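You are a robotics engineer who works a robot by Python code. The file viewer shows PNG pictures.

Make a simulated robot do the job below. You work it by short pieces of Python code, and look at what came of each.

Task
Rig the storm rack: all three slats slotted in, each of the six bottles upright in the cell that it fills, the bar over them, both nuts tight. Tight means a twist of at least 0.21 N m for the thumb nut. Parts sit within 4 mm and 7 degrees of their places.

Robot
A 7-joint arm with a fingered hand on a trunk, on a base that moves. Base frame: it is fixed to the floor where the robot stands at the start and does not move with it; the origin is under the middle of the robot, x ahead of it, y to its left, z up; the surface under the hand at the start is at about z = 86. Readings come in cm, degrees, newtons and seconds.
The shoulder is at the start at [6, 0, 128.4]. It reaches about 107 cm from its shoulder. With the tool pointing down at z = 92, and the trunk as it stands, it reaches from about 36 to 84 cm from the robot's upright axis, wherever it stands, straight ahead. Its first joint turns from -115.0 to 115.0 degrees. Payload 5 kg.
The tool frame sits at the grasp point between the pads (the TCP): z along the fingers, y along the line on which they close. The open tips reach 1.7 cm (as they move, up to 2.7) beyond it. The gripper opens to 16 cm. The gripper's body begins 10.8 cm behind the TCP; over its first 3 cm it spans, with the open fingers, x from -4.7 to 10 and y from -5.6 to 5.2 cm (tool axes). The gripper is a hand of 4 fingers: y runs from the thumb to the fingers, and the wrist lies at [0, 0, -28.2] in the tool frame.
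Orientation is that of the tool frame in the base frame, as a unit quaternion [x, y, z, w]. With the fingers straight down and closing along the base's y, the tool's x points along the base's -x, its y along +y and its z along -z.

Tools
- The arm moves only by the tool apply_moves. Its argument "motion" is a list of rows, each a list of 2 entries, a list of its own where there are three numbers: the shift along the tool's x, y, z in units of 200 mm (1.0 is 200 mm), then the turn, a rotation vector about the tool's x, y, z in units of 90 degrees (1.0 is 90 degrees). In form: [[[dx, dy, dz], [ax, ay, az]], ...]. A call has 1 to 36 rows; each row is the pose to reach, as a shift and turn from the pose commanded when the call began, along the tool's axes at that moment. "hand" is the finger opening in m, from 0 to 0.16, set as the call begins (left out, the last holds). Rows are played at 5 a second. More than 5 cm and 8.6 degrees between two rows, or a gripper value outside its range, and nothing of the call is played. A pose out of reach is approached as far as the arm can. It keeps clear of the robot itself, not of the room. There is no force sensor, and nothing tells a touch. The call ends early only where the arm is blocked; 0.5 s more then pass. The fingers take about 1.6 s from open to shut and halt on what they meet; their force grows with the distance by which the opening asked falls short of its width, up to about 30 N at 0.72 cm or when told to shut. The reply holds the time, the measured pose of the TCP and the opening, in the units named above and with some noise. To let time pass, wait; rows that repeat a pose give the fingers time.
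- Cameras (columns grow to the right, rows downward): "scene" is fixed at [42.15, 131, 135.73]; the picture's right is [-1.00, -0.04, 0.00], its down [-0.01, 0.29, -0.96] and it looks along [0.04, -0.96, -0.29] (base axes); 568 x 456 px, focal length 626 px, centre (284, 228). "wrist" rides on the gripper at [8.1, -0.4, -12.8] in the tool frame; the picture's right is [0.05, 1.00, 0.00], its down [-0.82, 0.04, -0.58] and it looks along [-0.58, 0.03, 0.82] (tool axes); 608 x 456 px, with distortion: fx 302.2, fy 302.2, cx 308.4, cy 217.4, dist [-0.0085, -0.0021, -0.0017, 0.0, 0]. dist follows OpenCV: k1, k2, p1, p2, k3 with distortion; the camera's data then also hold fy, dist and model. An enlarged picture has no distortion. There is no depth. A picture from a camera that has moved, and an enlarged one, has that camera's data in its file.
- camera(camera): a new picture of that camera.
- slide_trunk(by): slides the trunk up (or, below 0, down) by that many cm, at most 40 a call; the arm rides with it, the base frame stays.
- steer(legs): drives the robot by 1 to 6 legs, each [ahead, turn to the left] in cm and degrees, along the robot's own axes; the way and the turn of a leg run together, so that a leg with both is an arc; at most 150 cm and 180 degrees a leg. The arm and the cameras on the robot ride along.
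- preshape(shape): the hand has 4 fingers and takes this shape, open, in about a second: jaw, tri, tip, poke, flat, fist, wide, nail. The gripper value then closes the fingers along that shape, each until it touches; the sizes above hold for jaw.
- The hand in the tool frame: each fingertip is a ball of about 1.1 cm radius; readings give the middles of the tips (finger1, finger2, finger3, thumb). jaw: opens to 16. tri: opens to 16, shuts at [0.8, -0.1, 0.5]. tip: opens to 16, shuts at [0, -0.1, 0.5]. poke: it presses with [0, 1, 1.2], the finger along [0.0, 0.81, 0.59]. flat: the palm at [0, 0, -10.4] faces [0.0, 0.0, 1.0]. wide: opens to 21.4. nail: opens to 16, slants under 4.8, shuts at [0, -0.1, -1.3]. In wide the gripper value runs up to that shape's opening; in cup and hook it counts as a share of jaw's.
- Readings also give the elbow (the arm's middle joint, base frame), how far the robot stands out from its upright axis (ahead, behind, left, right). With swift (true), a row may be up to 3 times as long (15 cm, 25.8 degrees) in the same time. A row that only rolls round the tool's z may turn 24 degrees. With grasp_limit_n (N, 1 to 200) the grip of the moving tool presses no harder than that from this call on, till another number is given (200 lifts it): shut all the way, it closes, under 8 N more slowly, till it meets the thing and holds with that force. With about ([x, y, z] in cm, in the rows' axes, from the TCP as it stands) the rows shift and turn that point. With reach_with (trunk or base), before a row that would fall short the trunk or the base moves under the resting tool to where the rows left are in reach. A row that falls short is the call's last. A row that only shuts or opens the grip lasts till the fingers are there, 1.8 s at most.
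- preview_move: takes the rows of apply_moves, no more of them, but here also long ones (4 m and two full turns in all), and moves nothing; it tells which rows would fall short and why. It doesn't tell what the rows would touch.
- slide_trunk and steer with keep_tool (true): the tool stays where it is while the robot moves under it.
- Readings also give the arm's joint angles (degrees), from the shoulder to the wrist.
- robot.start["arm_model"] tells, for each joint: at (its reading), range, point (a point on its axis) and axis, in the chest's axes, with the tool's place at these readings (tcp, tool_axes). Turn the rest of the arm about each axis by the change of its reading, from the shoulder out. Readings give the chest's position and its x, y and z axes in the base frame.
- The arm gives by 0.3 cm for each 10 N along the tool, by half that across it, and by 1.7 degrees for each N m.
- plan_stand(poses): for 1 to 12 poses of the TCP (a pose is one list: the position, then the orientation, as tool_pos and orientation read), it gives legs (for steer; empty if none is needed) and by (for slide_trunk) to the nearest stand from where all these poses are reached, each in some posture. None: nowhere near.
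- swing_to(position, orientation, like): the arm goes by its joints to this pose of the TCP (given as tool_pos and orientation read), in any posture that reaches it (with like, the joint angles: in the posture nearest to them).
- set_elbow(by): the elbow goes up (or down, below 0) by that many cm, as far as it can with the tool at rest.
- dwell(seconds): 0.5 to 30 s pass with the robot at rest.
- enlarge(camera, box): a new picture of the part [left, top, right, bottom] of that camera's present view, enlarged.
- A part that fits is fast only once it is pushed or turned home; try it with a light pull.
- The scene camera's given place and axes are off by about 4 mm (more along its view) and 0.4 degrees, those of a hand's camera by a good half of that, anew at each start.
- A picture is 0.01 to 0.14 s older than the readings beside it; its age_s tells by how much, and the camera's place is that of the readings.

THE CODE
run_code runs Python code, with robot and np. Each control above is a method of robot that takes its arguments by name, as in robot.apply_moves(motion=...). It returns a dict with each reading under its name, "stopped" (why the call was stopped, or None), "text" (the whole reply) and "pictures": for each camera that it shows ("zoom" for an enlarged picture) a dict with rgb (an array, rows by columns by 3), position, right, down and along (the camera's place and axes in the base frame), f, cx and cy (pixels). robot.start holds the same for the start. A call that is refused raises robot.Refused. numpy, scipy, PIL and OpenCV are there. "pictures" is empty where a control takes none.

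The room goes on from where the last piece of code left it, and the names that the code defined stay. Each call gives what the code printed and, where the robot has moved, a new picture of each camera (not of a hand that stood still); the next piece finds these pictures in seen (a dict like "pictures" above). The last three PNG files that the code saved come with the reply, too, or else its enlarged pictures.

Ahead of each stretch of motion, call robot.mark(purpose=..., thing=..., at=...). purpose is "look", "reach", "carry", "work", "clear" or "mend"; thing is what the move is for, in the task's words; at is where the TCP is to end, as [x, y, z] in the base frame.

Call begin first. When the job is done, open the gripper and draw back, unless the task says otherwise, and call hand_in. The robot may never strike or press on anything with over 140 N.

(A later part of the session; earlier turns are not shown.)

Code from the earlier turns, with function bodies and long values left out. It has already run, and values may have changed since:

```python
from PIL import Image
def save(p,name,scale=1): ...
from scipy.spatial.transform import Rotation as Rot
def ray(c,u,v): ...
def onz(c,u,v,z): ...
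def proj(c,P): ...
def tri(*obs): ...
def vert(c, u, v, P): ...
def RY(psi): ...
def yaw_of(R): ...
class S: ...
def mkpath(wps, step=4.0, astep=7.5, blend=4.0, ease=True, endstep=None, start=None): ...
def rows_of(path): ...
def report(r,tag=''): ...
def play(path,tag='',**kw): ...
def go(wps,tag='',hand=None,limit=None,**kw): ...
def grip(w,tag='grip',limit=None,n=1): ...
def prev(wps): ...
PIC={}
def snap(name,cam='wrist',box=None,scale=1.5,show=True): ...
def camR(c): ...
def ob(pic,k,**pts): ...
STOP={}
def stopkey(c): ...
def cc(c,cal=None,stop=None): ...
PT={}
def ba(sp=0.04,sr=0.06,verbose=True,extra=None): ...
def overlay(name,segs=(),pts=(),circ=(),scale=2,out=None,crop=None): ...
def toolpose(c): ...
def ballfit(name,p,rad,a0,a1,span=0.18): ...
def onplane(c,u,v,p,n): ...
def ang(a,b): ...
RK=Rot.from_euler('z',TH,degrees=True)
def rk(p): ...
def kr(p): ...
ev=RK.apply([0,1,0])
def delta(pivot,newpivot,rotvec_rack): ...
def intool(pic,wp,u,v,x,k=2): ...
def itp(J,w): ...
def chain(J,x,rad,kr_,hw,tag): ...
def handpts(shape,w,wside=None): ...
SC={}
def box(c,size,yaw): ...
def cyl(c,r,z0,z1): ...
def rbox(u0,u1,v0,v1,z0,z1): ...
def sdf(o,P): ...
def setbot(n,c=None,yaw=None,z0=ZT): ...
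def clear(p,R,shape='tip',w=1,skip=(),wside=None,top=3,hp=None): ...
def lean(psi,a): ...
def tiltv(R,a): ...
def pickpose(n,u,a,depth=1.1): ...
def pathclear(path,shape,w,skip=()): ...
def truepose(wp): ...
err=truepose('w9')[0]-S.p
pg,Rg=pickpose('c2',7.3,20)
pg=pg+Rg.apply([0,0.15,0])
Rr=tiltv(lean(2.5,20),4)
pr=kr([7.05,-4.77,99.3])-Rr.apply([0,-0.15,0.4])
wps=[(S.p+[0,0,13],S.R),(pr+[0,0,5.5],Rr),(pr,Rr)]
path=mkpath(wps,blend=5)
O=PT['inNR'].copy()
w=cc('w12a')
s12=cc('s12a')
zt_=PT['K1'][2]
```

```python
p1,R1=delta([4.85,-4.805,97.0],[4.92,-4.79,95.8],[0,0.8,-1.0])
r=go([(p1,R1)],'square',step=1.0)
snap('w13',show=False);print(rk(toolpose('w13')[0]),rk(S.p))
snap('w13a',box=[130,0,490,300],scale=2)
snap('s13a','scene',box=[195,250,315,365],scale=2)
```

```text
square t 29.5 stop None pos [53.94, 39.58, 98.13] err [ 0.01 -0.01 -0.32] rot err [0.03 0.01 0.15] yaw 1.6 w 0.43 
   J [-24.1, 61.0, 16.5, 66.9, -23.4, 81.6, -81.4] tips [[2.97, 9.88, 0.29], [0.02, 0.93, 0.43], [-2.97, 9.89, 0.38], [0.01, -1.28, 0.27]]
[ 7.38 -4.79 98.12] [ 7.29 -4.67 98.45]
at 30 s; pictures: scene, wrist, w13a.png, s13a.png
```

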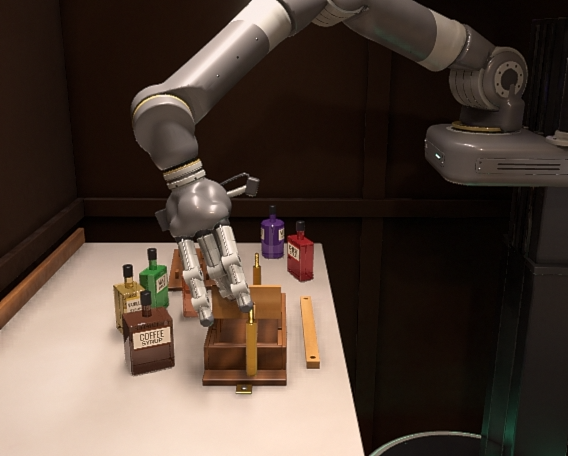

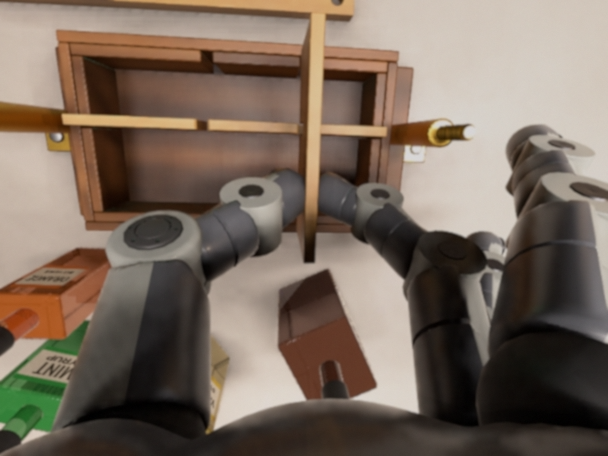

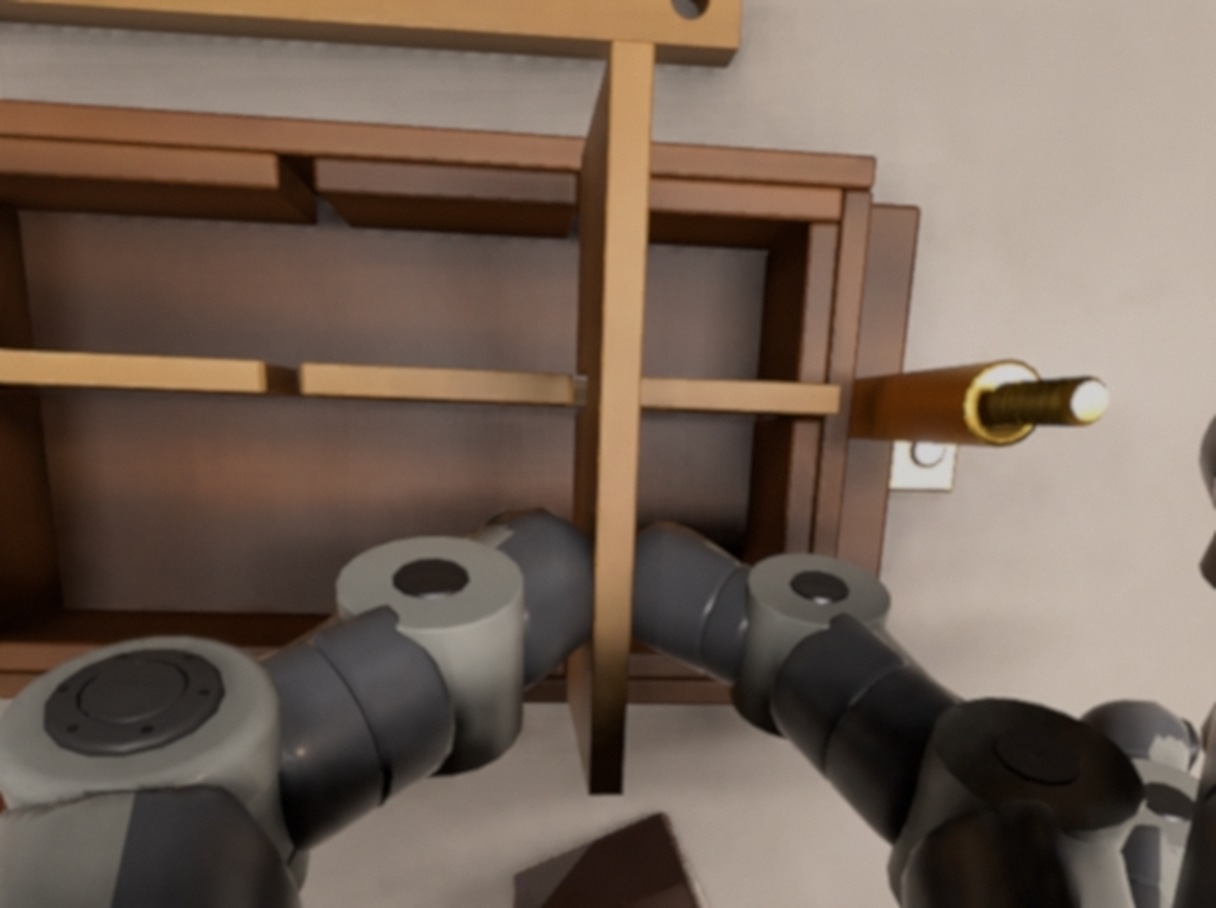

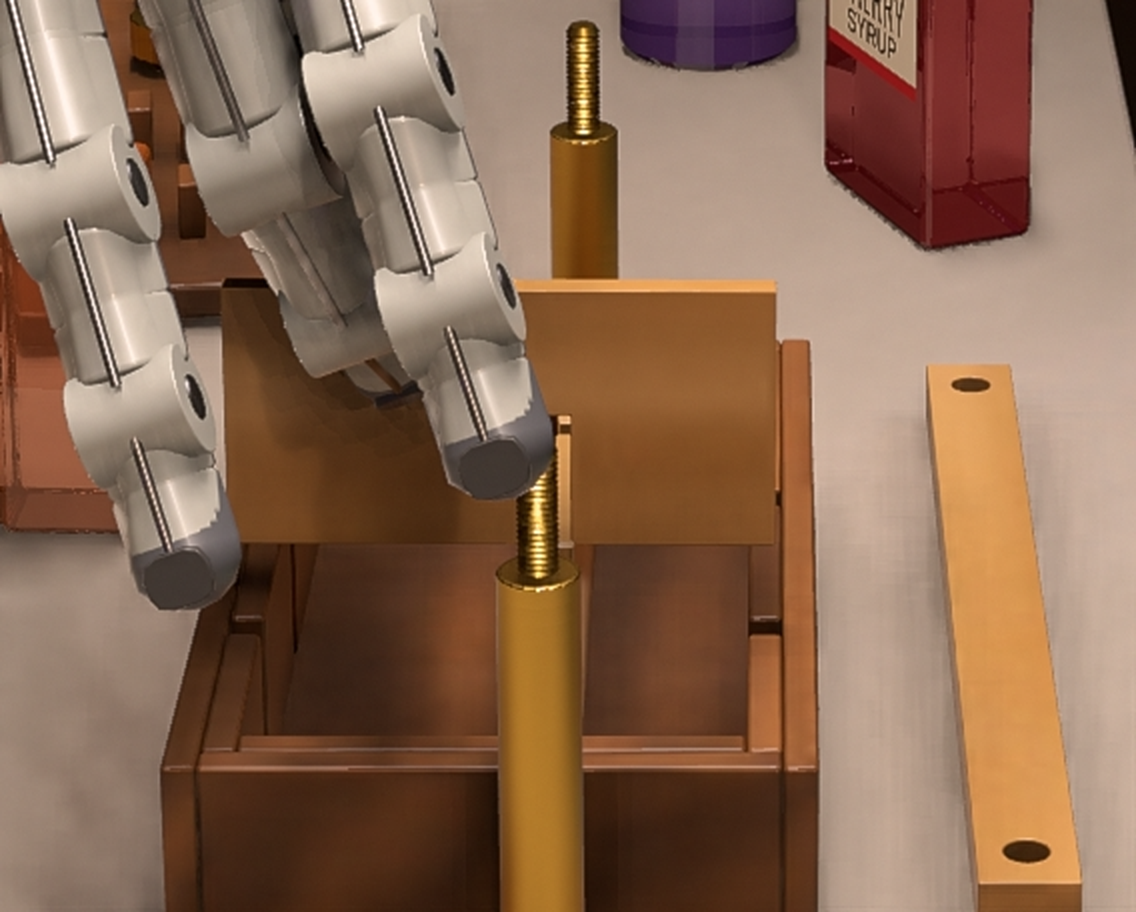

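```python
J=[intool('s13a','w13',*a) for a in [(443,72,4.15),(507,287,4.15),(137,183,-1.85),(196,396,-1.85)]];print(J)
IDLE=np.array([[3.45,-10.95],(J[0][1:]+J[2][1:])/2,(J[1][1:]+J[3][1:])/2,[9.88,0.33]])
tp,tR=truepose('w13')
for z in (0,1,2,3,4,5,5.8): print(z,clear(tp-[0,0,z],tR,'tip',0.5))
p=snap('s13b','scene',box=[205,285,300,361],show=False)
Image.fromarray(p['rgb']).crop((200,90,500,330)).resize((1200,960),Image.LANCZOS).save('s13b.png')
snap('w13b',box=[260,40,360,150],scale=2)
```

```text
[array([ 4.15,  6.22, -5.57]), array([ 4.15,  8.5 , -1.94]), array([-1.85,  6.62, -5.67]), array([-1.85,  8.79, -2.07])]
0 [(1.36, 'postN', 'F1tip'), (4.11, 'long', 'F2nail'), (5.56, 'walls', 'F2nail')]
1 [(0.91, 'postN', 'F1tip'), (3.28, 'long', 'F2nail'), (4.72, 'walls', 'F2nail')]
2 [(0.55, 'postN', 'F1'), (2.57, 'long', 'F2nail'), (3.95, 'walls', 'F2nail')]
3 [(-0.07, 'postN', 'F1k'), (2.11, 'long', 'F2nail'), (3.21, 'walls', 'Ttip')]
4 [(-0.07, 'postN', 'F1k'), (2.0, 'long', 'F2tip'), (2.47, 'walls', 'Ttip')]
5 [(-0.07, 'postN', 'F1k'), (1.89, 'walls', 'Ttip'), (1.91, 'long', 'F2tip')]
5.8 [(-0.25, 'postN', 'F1k'), (1.56, 'walls', 'Tk'), (1.91, 'long', 'F2tip')]
at 30 s; pictures: s13b.png, w13b.png
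```

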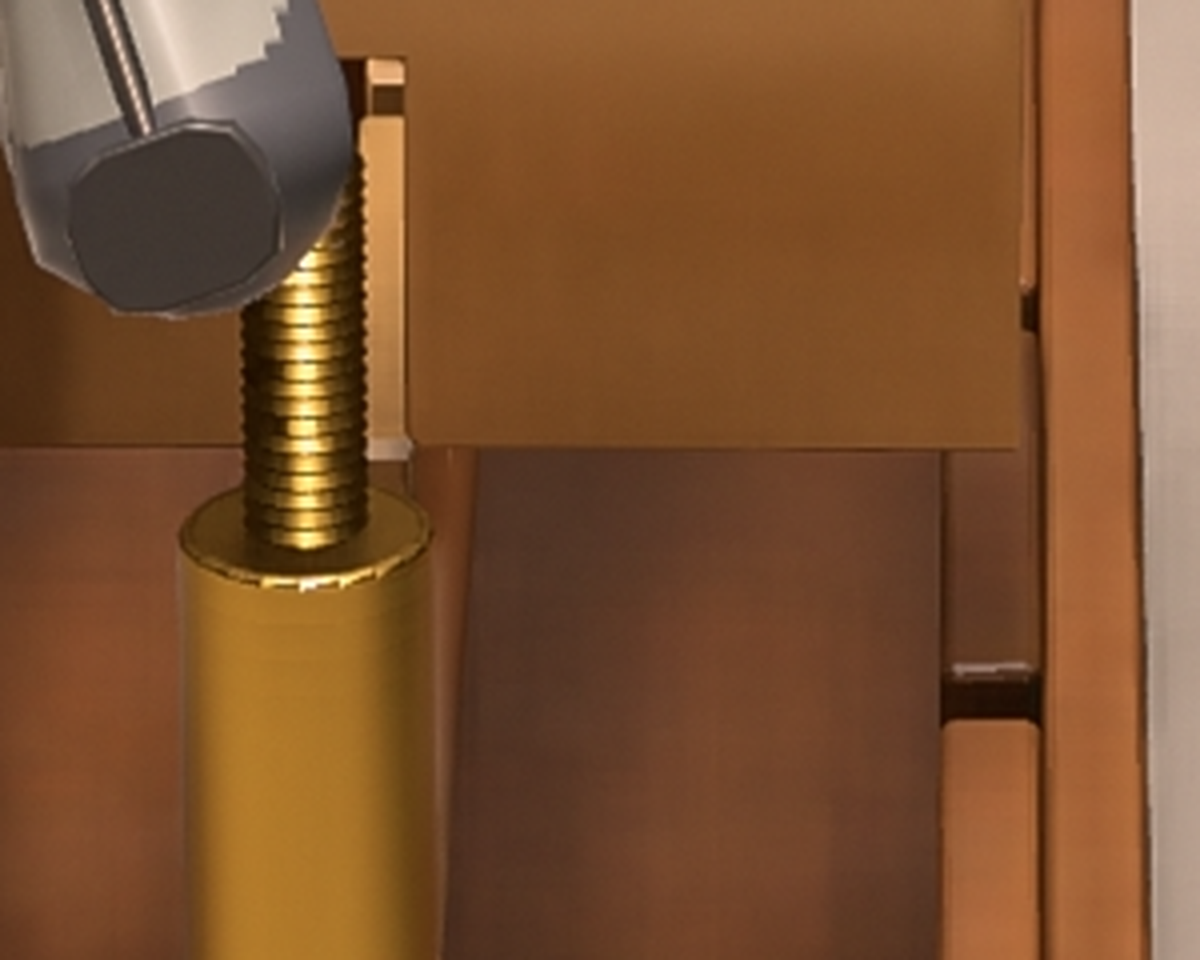

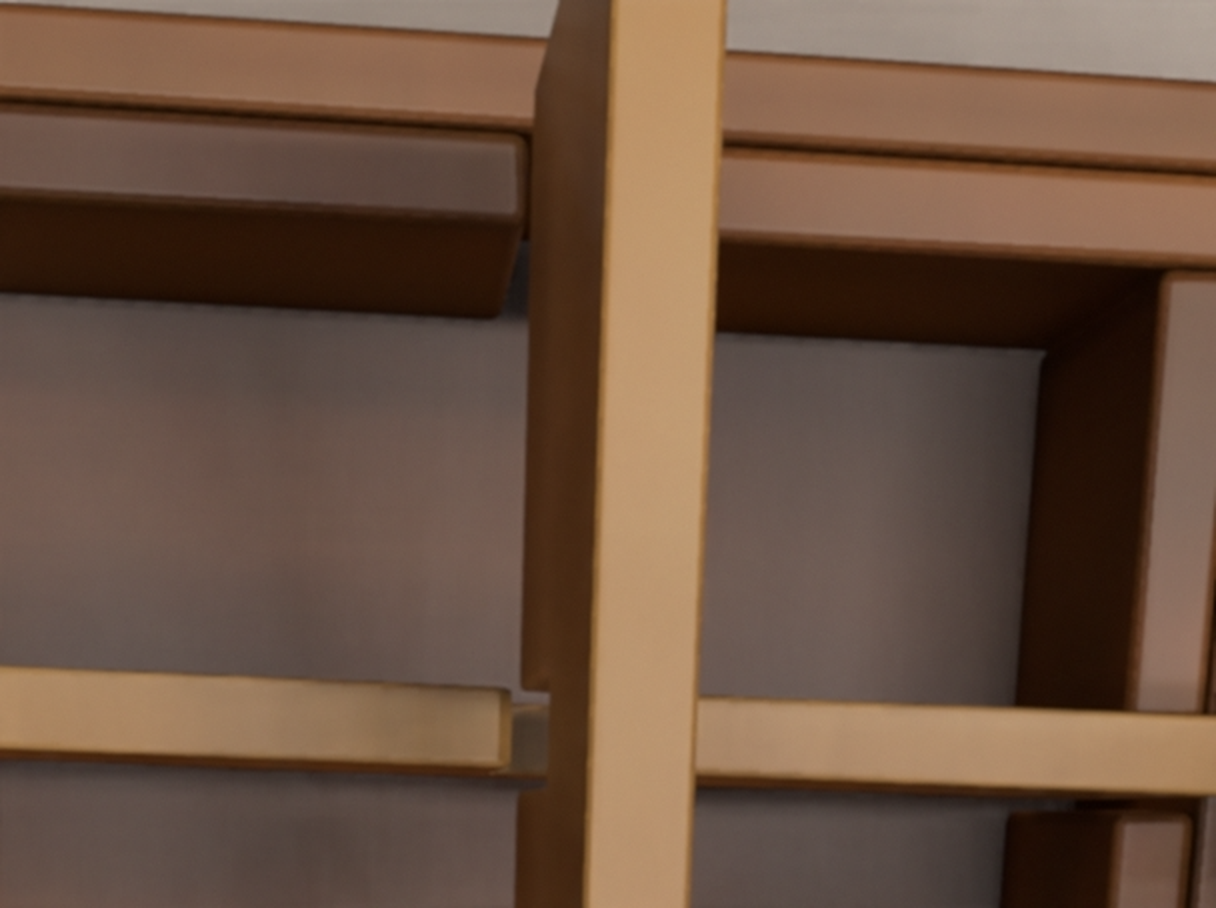

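```python
p0=S.p+RK.apply([-0.06,0,0])
r=play([(p0+[0,0,-0.3],S.R),(p0+[0,0,-1.1],S.R),(p0+[0,0,-1.8],S.R),(p0+[0,0,-2.25],S.R)],'enter',grasp_limit_n=8)
snap('w14',show=False);print(rk(toolpose('w14')[0]),rk(S.p))
snap('w14a',box=[130,0,490,300],scale=2)
snap('s14a','scene',box=[195,250,315,365],scale=2)
```

```text
enter t 30.7 stop None pos [53.94, 39.59, 95.95] err [ 0.07 -0.   -0.25] rot err [-0.09  0.12  0.17] yaw 1.6 w 0.35 
   J [-24.2, 63.1, 16.4, 66.2, -23.2, 80.0, -81.0] tips [[3.03, 9.49, 0.49], [0.05, 1.01, 0.64], [-2.88, 9.61, 0.38], [0.02, -1.4, 0.35]]
[ 7.48 -4.73 96.04] [ 7.23 -4.67 96.2 ]
at 31 s; pictures: scene, wrist, w14a.png, s14a.png
```

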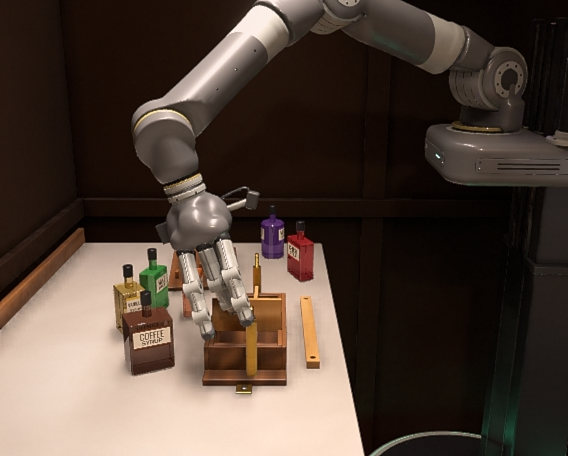

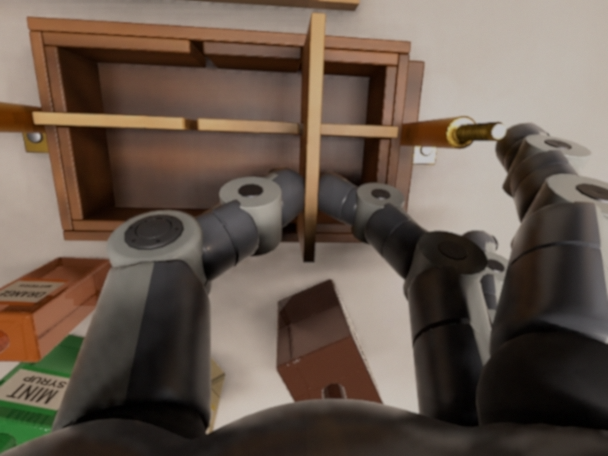

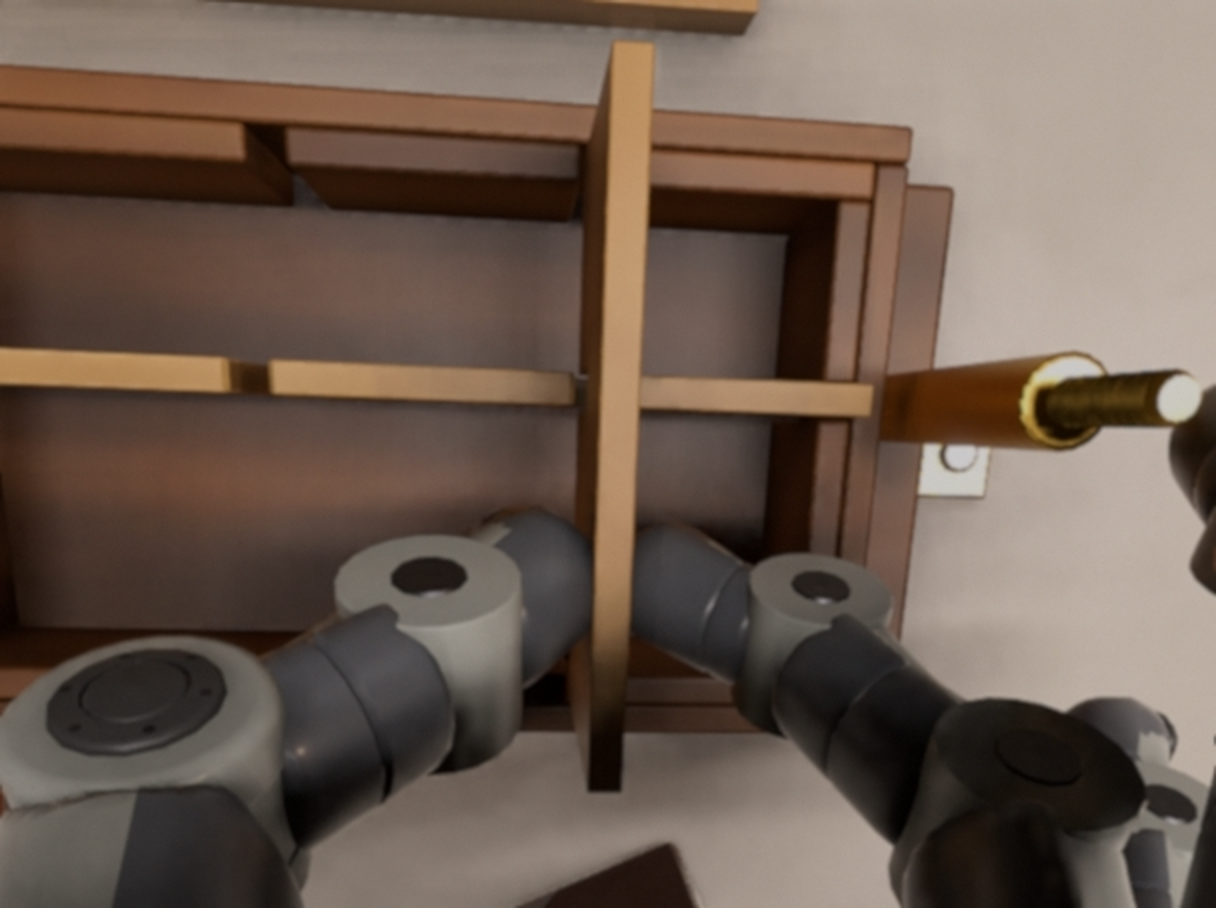

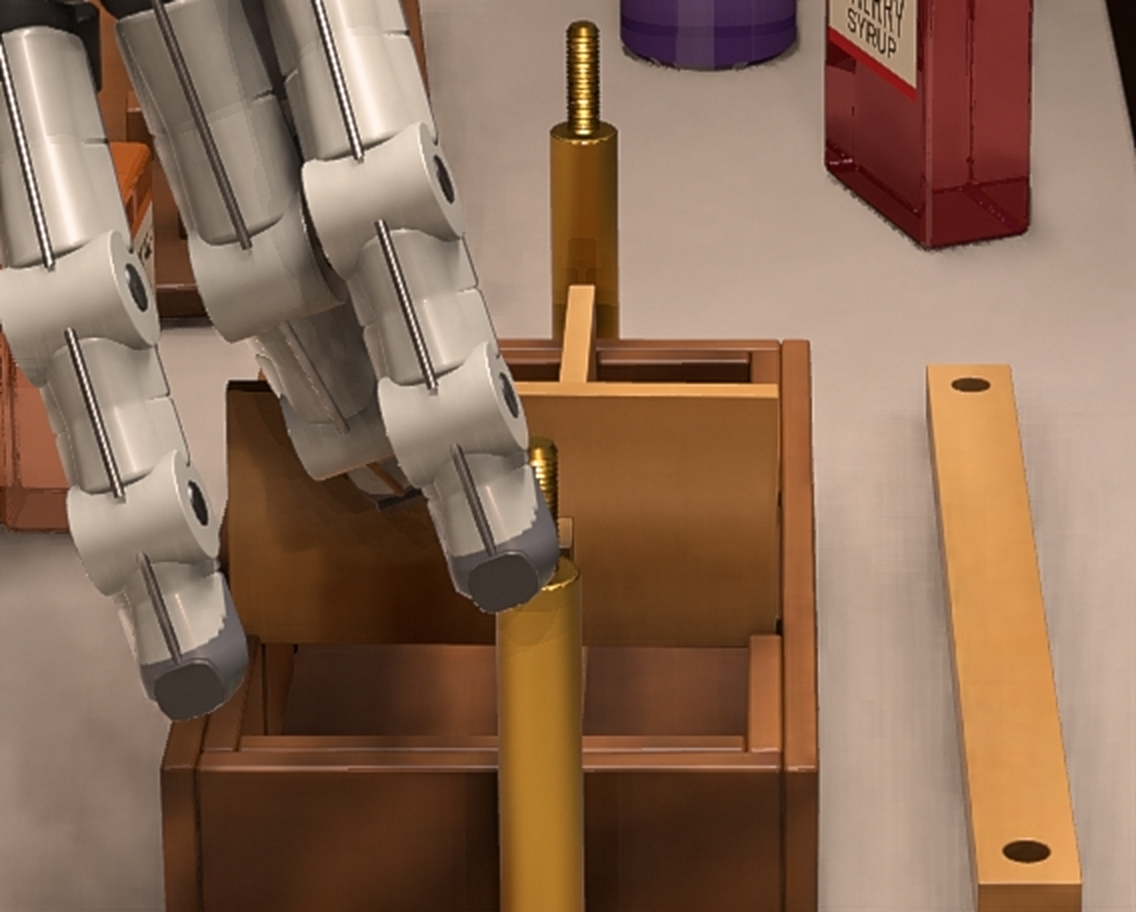

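```python
p0=S.p.copy()
r=play([(p0+[0,0,-0.1*j],S.R) for j in range(1,5)],'firm',grasp_limit_n=200)
snap('w15',show=False)
snap('s15a','scene',box=[195,250,315,365],scale=2)
```

```text
firm t 32.0 stop None pos [54.03, 39.68, 95.51] err [ 0.16  0.09 -0.29] rot err [0.03 0.01 0.15] yaw 1.6 w 0.4 
   J [-24.2, 63.6, 16.4, 66.2, -23.1, 79.4, -80.8] tips [[3.02, 9.44, 0.37], [0.01, 0.97, 0.52], [-2.89, 9.53, 0.39], [-0.02, -1.35, 0.29]]
at 32 s; pictures: scene, wrist, s15a.png
```

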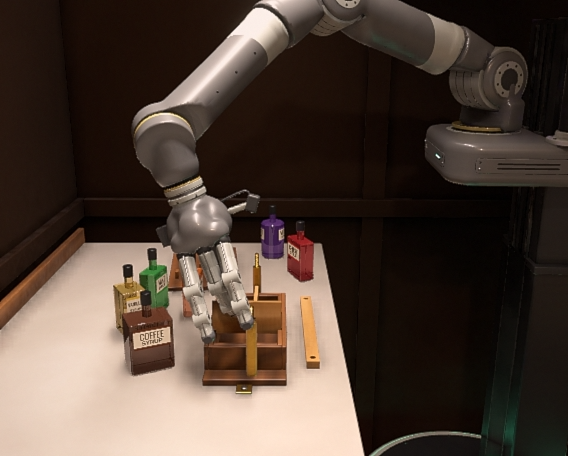

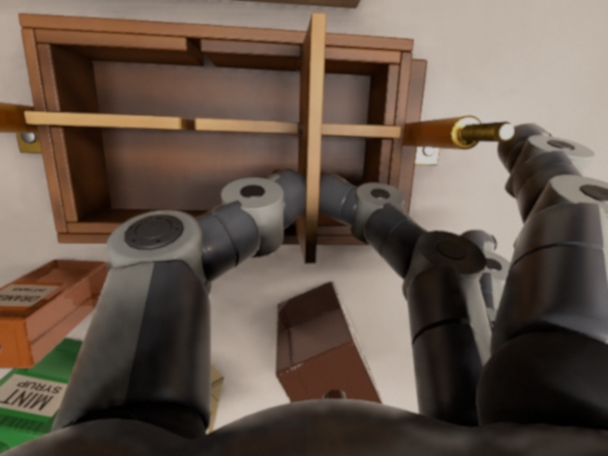

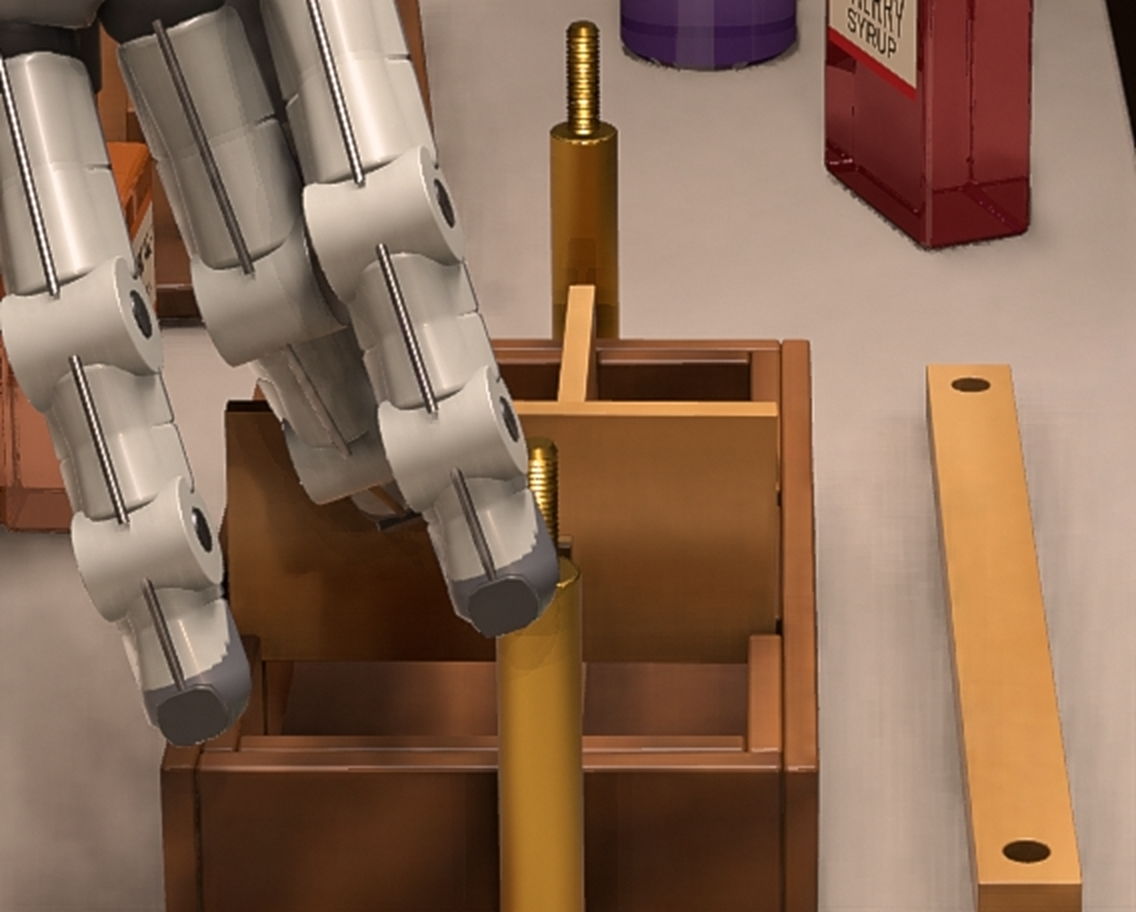

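```python
J=[intool('s15a','w15',*a) for a in [(444,203,4.15),(509,417,4.15),(140,316,-1.85),(200,529,-1.85)]];print(J)
IDLE=np.array([[3.45,-10.95],[6.3,-5.5],[8.3,-1.9],[9.45,0.38]])
tp,tR=truepose('w15');piv=tp+tR.apply([0,-0.19,0.42]);print(rk(piv))
for yw in (0,-3,-5,-7):
    D=Rot.from_euler('z',yw,degrees=True)
    print(yw,[clear(piv+D.apply(tp-piv)-[0,0,z],D*tR,'tip',0.5)[0] for z in (0,1,2,3.3)])
s15=cc('s15a');print(rk(onplane(s15,777/2,416/2,kr([0,-4.5,0]),ev)),rk(onplane(s15,226/2,412/2,kr([0,-4.5,0]),ev)))
```

```text
[array([ 4.15,  6.78, -5.74]), array([ 4.15,  8.89, -2.11]), array([-1.85,  7.12, -5.79]), array([-1.85,  9.19, -2.19])]
[ 7.16 -4.79 95.14]
0 [(0.03, 'postN', 'F1k'), (-0.21, 'postN', 'F1k'), (-0.21, 'postN', 'F1k'), (-0.42, 'postN', 'F1k')]
-3 [(0.3, 'postN', 'F1k'), (0.2, 'postN', 'F1k'), (0.2, 'postN', 'F1k'), (-0.23, 'postN', 'F1k')]
-5 [(0.53, 'postN', 'F1k'), (0.48, 'postN', 'F1k'), (0.48, 'postN', 'F1k'), (0.05, 'postN', 'F1k')]
-7 [(0.79, 'postN', 'F1k'), (0.75, 'postN', 'F1k'), (0.69, 'postN', 'F1k'), (0.32, 'postN', 'F1k')]
[-0.59 -4.5  95.94] [10.43 -4.5  96.04]
at 32 s; pictures: none, as the robot has not moved
```

```python
pivc=S.p+S.R.apply([0,-0.19,0.42]);p0,Rb=S.p.copy(),S.R
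path=[]
for dz,yw in [(0.2,-2),(0.6,-4),(1.3,-5),(2.0,-5),(2.6,-5),(3.1,-5),(3.35,-5)]:
    D=Rot.from_euler('z',yw,degrees=True);path.append((pivc+D.apply(p0-pivc)-[0,0,dz],D*Rb))
r=play(path,'home',grasp_limit_n=12)
snap('w16',show=False)
snap('s16a','scene',box=[195,260,315,375],scale=2)
```

```text
home t 33.6 stop None pos [54.06, 39.59, 92.27] err [ 0.18  0.01 -0.18] rot err [0.04 0.07 0.14] yaw -3.4 w 0.3 
   J [-23.8, 66.1, 16.1, 66.5, -20.3, 74.6, -76.1] tips [[3.03, 9.43, 0.41], [-0.02, 1.0, 0.57], [-3.05, 9.41, 0.55], [-0.02, -1.35, 0.29]]
at 34 s; pictures: scene, wrist, s16a.png
```

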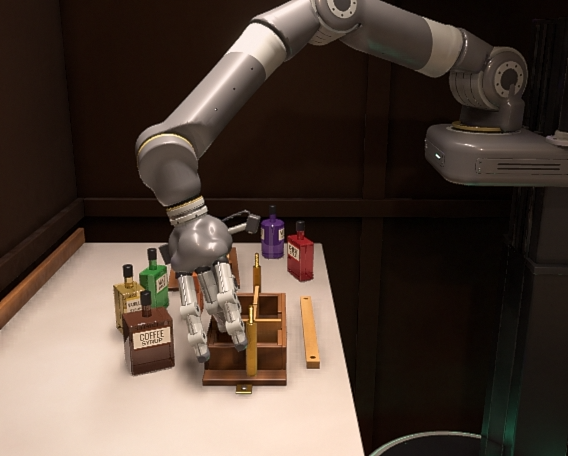

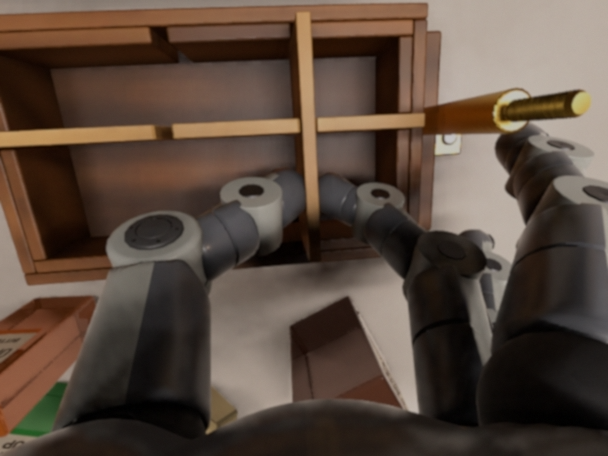

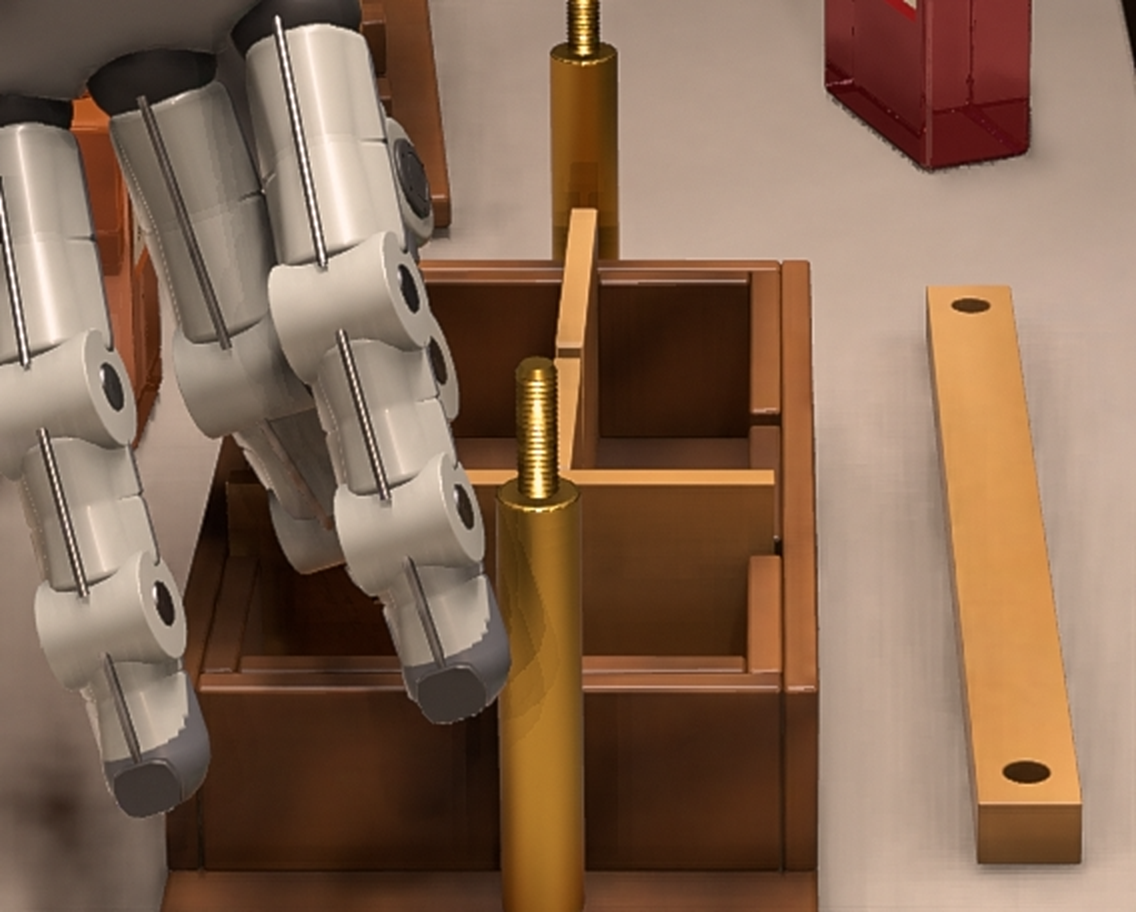

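```python
ZT=86.1;ZF=87.08;ZW=91.18;ZS=92.74
SC['table']=[box([70,20,ZT-2],[70,100,4],0)]
SC['walls']=[rbox(-1.35,-.04,-19.9,1.35,ZT,ZW),rbox(9.9,11.25,-19.9,1.35,ZT,ZW),rbox(0,9.9,0,1.35,ZT,ZW),rbox(0,9.9,-19.9,-18.6,ZT,ZW)]
SC['long']=[rbox(3.56,4.12,-19.15,0.6,ZF,ZS)];SC['x2']=[rbox(-.6,10.5,-5.07,-4.51,ZF,ZS)]
for n,v in (('postN',2.6),('postF',-21.15)): SC[n]=[cyl(kr([3.87,v,0]),0.85,ZF,95.8),cyl(kr([3.87,v,0]),0.42,ZF,98.5)]
ID_IN=np.array([[3.45,-10.95],[6.6,-5.6],[8.6,-2.0],[9.42,0.45]]);ID_MID=np.array([[3.45,-10.95],[7.4,-6.1],[9.7,-2.7],[11.0,-0.4]]);ID_OUT=np.array([[3.45,-10.95],[8.0,-6.65],[10.75,-3.55],[12.45,-1.5]])
def hps(shape,w,idles=(ID_IN,ID_MID,ID_OUT)):
    global IDLE
    Hs=[];Ts=[]
    for I in idles:
        IDLE=I;H,t=handpts(shape,w);Hs.append(H);Ts+=t
    return np.concatenate(Hs),Ts
hA=hps('tip',0.5);hB=hps('tip',1.8,(ID_OUT,))
L=[]
for psi in (2.5,-177.5):
  for u in (1.8,5.5,5.75,6,7,7.5,8,8.25,8.5,8.7):
    for a in (-25,-20,-15,-10,-5,0,5,10,15,20):
      for yw in (-4,0,4):
        R=Rot.from_euler('z',yw,degrees=True)*tiltv(lean(psi,a),4 if psi>0 else -4);p=kr([u,-11.04,ZS-0.8])-R.apply([0,-0.15,0.45])
        L.append((min(clear(p,R,hp=hA)[0],clear(p,R,hp=hB)[0]),psi,u,a,yw))
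L.sort(reverse=True)
for l in L[:10]: print(l)
print([l for l in L if l[1]>0 and l[4]==0][:5])
```

```text
((0.47, 'walls', 'F3tip'), 2.5, 8.25, 0, -4)
((0.38, 'walls', 'F2tip'), -177.5, 8.5, -5, 4)
((0.37, 'walls', 'F3tip'), 2.5, 8.5, 5, -4)
((0.37, 'walls', 'F2tip'), 2.5, 8.5, 0, -4)
((0.33, 'walls', 'F3nail'), 2.5, 5.75, 5, 4)
((0.33, 'walls', 'F1nail'), 2.5, 8.5, -5, -4)
((0.33, 'walls', 'F1nail'), 2.5, 8.25, -5, -4)
((0.33, 'postF', 'F3'), -177.5, 8.5, 0, 4)
((0.3, 'postN', 'F1tip'), 2.5, 8, 0, -4)
((0.27, 'long', 'F2k'), 2.5, 5.75, 0, 4)
[((0.24, 'postN', 'F1tip'), 2.5, 8.7, 0, 0), ((0.15, 'walls', 'F3tip'), 2.5, 8.7, 5, 0), ((0.1, 'postN', 'F1tip'), 2.5, 8.7, -5, 0), ((0.09, 'walls', 'F3tip'), 2.5, 8.5, 5, 0), ((0.08, 'postN', 'F1tip'), 2.5, 8.5, 0, 0)]
at 34 s; pictures: none, as the robot has not moved
```

```python
robot.mark(purpose='clear',thing='first cross slat',at=list(S.p+[0,0,12]))
r=grip(1.8,'release')
ba(sp=0.07,sr=0.08,verbose=False)
pg,Rg=pickpose('c1',8.35,-1,depth=0.9);pg=pg+Rg.apply([0,0.15,0])
wps=[(S.p+[0.3,0,13.5],S.R),(pg+[0,3,12.5],Rg),(pg+[-0.1,0,4.7],Rg)]
path=mkpath(wps,blend=5);hp=hps('tip',1.8)
print([clear(p,R,hp=hp)[0] for p,R in path])
```

```text
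release t 35.1 stop None pos [54.11, 39.55, 92.23] err [ 0.23 -0.03 -0.22] rot err [ 0.02 -0.04  0.02] yaw -3.5 w 1.81 
   J [-23.8, 66.1, 16.1, 66.6, -20.3, 74.4, -75.9] tips [[3.02, 12.33, -1.24], [-0.03, 1.98, 0.6], [-3.05, 12.38, -1.39], [-0.01, -2.24, 0.34]]
cost 50.51843625035629 n 169 
wrist [-0.21  0.09  0.41 -0.03 -0.   -0.18] [0.06 0.09 0.16 0.09 0.09 0.08] 
scene [ 0.01 -0.29 -0.2   0.03  0.2   0.01] [0.17 0.22 0.26 0.1  0.07 0.1 ]
big [('w12a', 'gr1b', array([-6. , -0.3]))]
[(0.57, 'postN', 'F1k'), (1.49, 'postN', 'F1tip'), (4.32, 'postN', 'F1tip'), (6.96, 'postN', 'F1tip'), (7.84, 'postN', 'F1tip'), (6.67, 'coffee', 'F3nail'), (6.78, 'coffee', 'F3nail'), (6.26, 'postF', 'Tnail'), (6.35, 'postF', 'Tnail'), (4.83, 'orange', 'F3tip'), (4.95, 'mint', 'F3nail'), (5.19, 'orange', 'F1tip'), (6.81, 'mint', 'F1nail'), (9.3, 'mint', 'F1nail'), (9.21, 'c1', 'F2nail'), (6.36, 'c1', 'F2nail'), (3.98, 'c1', 'F2nail'), (2.59, 'c1', 'F2nail')]
at 35 s; pictures: scene, wrist
```

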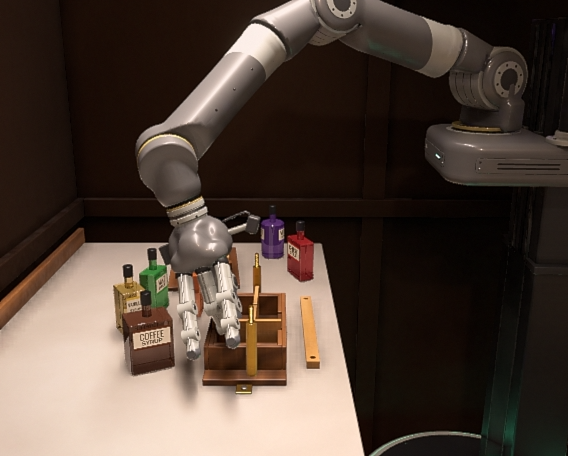

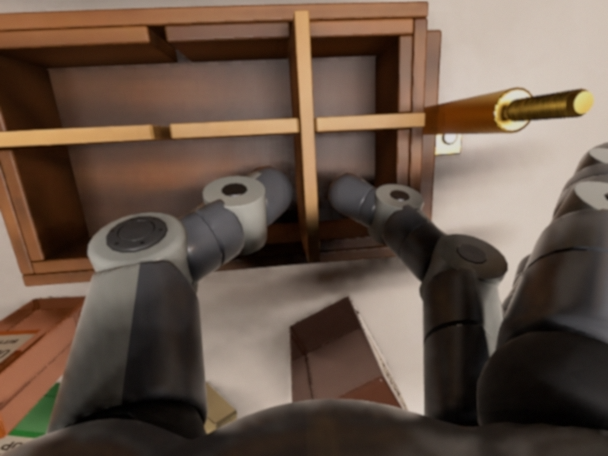

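```python
tgt=pg+[-0.08,0,0.2]
print(clear(pg,Rg,hp=hp,skip=['c1']))
wps=[(S.p+[0.3,0,13.5],S.R),(tgt+[0,2,12.5],Rg),(tgt+[0,0,4],Rg),(tgt,Rg)]
robot.mark(purpose='reach',thing='second cross slat',at=list(tgt))
r=go(wps,'at c1',blend=5)
snap('w17',show=False);print(truepose('w17')[0],pg)
snap('w17a',box=[160,0,460,260],scale=2)
```

```text
[(4.19, 'table', 'F2nail'), (4.6, 'nuts', 'F3tip'), (7.81, 'cherry', 'Tk')]
at c1 t 39.4 stop None pos [59.91, 0.55, 92.19] err [-0.11 -0.08 -0.35] rot err [-0.07  0.15 -0.  ] yaw -81.4 w 1.74 
   J [-7.1, 46.9, -7.5, 103.3, -0.1, 35.2, -23.3] tips [[3.02, 12.22, -1.24], [-0.03, 1.98, 0.6], [-3.01, 12.3, -1.29], [-0.01, -2.24, 0.34]]
[59.91  0.56 92.24] [60.1   0.63 92.34]
at 39 s; pictures: scene, wrist, w17a.png
```

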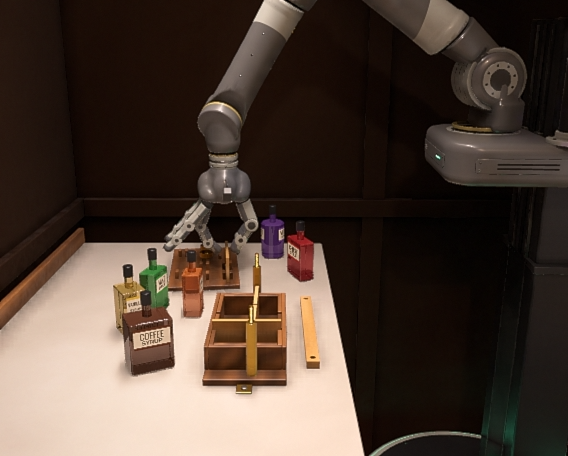

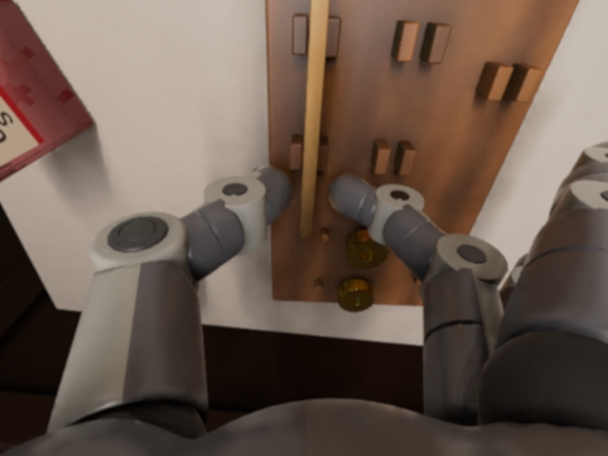

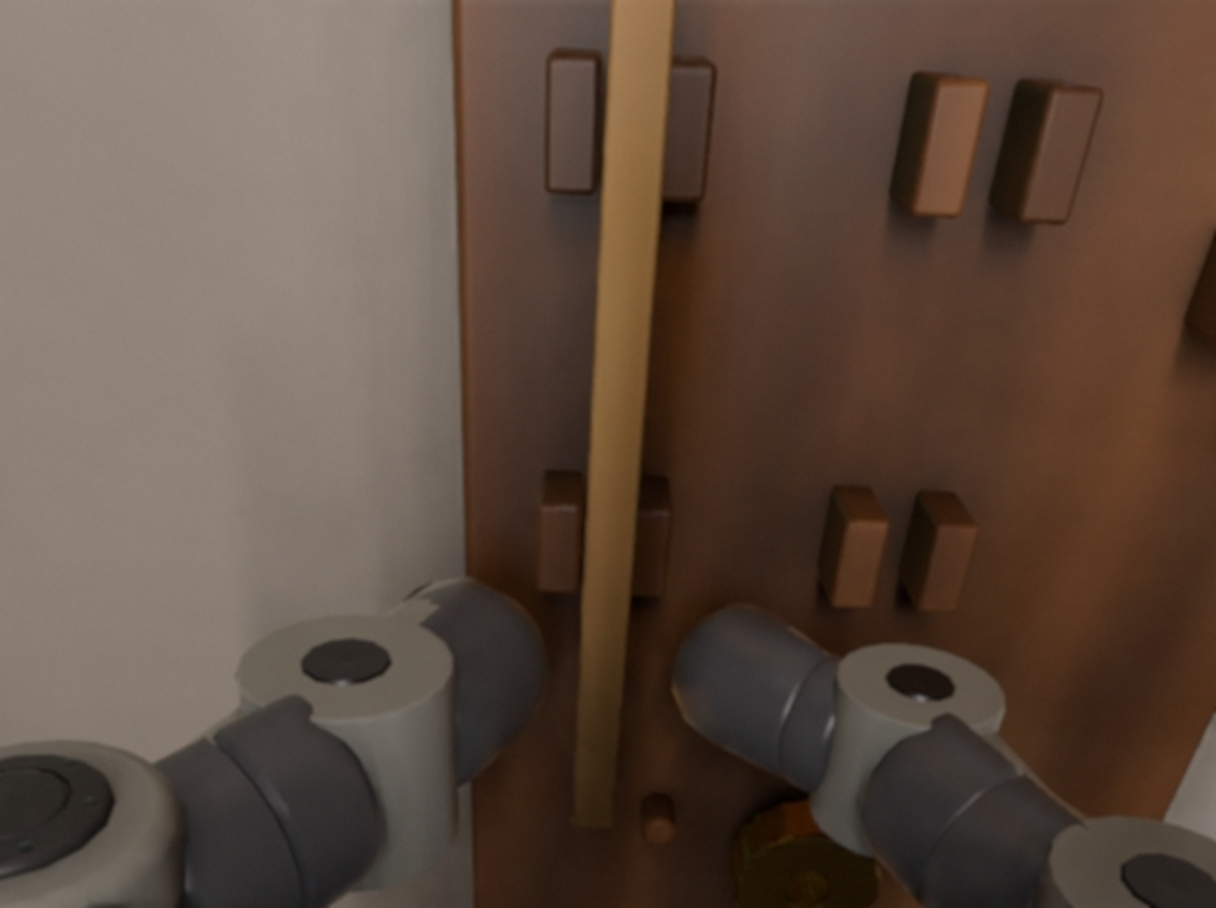

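```python
r=grip(0,limit=20)
snap('w18',show=False)
assert 0.2<r['width']<0.7
del SC['c1']
Rr=tiltv(lean(1.7,-1),4)
pr=kr([8.48,-11.04,98.4])-Rr.apply([0,-0.15,0.4])
wps=[(S.p+[0,0,13],S.R),(pr+[0,0,6.5],Rr),(pr,Rr)]
path=mkpath(wps,blend=5);hp=hps('tip',0.5);print([clear(p,R,hp=hp)[0] for p,R in path])
robot.mark(purpose='carry',thing='second cross slat',at=list(pr-[0,0,6.3]))
r=play(path,'over g1')
snap('w19',show=False);print(rk(toolpose('w19')[0]),rk(S.p))
snap('w19a',box=[130,0,490,300],scale=2)
snap('s19a','scene',box=[195,250,315,365],scale=2)
```

```text
grip t 40.9 stop None pos [59.93, 0.58, 92.22] err [-0.09 -0.05 -0.32] rot err [-0.06 -0.01  0.  ] yaw -81.4 w 0.18 
   J [-7.1, 46.9, -7.5, 103.4, 0.0, 35.1, -23.3] tips [[3.03, 10.81, -0.21], [0.05, 1.04, 0.61], [-2.96, 11.1, -0.24], [-0.05, -1.04, 0.42]]
Traceback (most recent call last):
  File "code38", line 4, in <module>
    assert 0.2<r['width']<0.7
           ^^^^^^^^^^^^^^^^^^
AssertionError
at 41 s; pictures: scene, wrist
```

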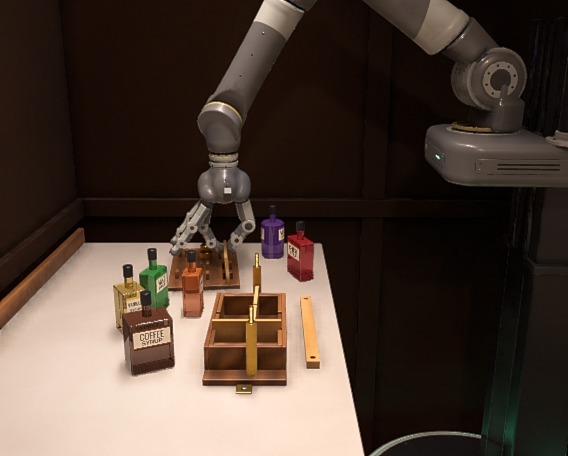

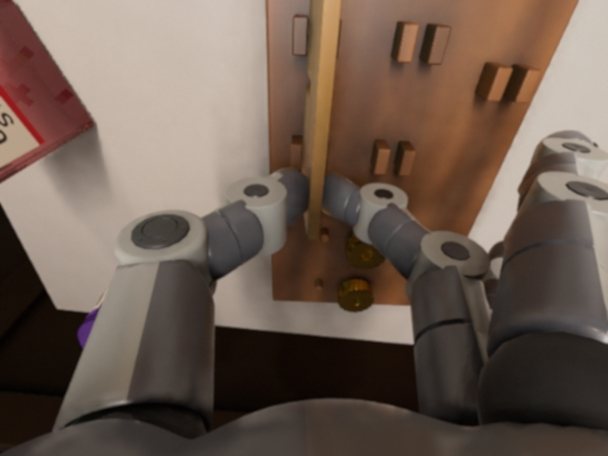

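```python
del SC['c1']
Rr=tiltv(lean(1.7,-1),4.3)
pr=kr([8.45,-11.04,98.3])-Rr.apply([0,-0.05,0.5])
wps=[(S.p+[0,0,13],S.R),(pr+[0,0,6.5],Rr),(pr,Rr)]
path=mkpath(wps,blend=5);hp=hps('tip',0.5);print([clear(p,R,hp=hp)[0] for p,R in path])
robot.mark(purpose='carry',thing='second cross slat',at=list(pr-[0,0,6.3]))
r=play(path,'over g1')
snap('w19',show=False);print(rk(toolpose('w19')[0]),rk(S.p))
snap('w19a',box=[130,0,490,300],scale=2)
snap('s19a','scene',box=[195,250,315,365],scale=2)
```

```text
[(6.16, 'nuts', 'F3tip'), (9.3, 'nuts', 'F3tip'), (12.03, 'cherry', 'Tk'), (13.62, 'mint', 'F1tip'), (10.66, 'mint', 'F1nail'), (8.24, 'mint', 'F1nail'), (6.15, 'orange', 'F1tip'), (5.56, 'orange', 'F1tip'), (5.87, 'orange', 'F3tip'), (6.28, 'orange', 'F3tip'), (6.67, 'postF', 'Tnail'), (6.47, 'postF', 'Tnail'), (7.34, 'postF', 'Tnail'), (7.76, 'postN', 'F1nail'), (5.12, 'postN', 'F1nail'), (2.99, 'postN', 'F1nail'), (1.67, 'postN', 'F1nail')]
over g1 t 44.9 stop None pos [55.5, 33.4, 98.71] err [ 0.14  0.11 -0.09] rot err [ 0.05  0.09 -0.4 ] yaw 1.3 w 0.21 
   J [-23.8, 44.2, 11.6, 95.8, -19.1, 43.9, -64.7] tips [[3.04, 10.26, 0.22], [0.05, 1.04, 0.61], [-3.02, 10.47, 0.1], [-0.05, -1.04, 0.42]]
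[  8.58 -10.92  98.77] [  8.44 -11.03  98.8 ]
at 45 s; pictures: scene, wrist, w19a.png, s19a.png
```

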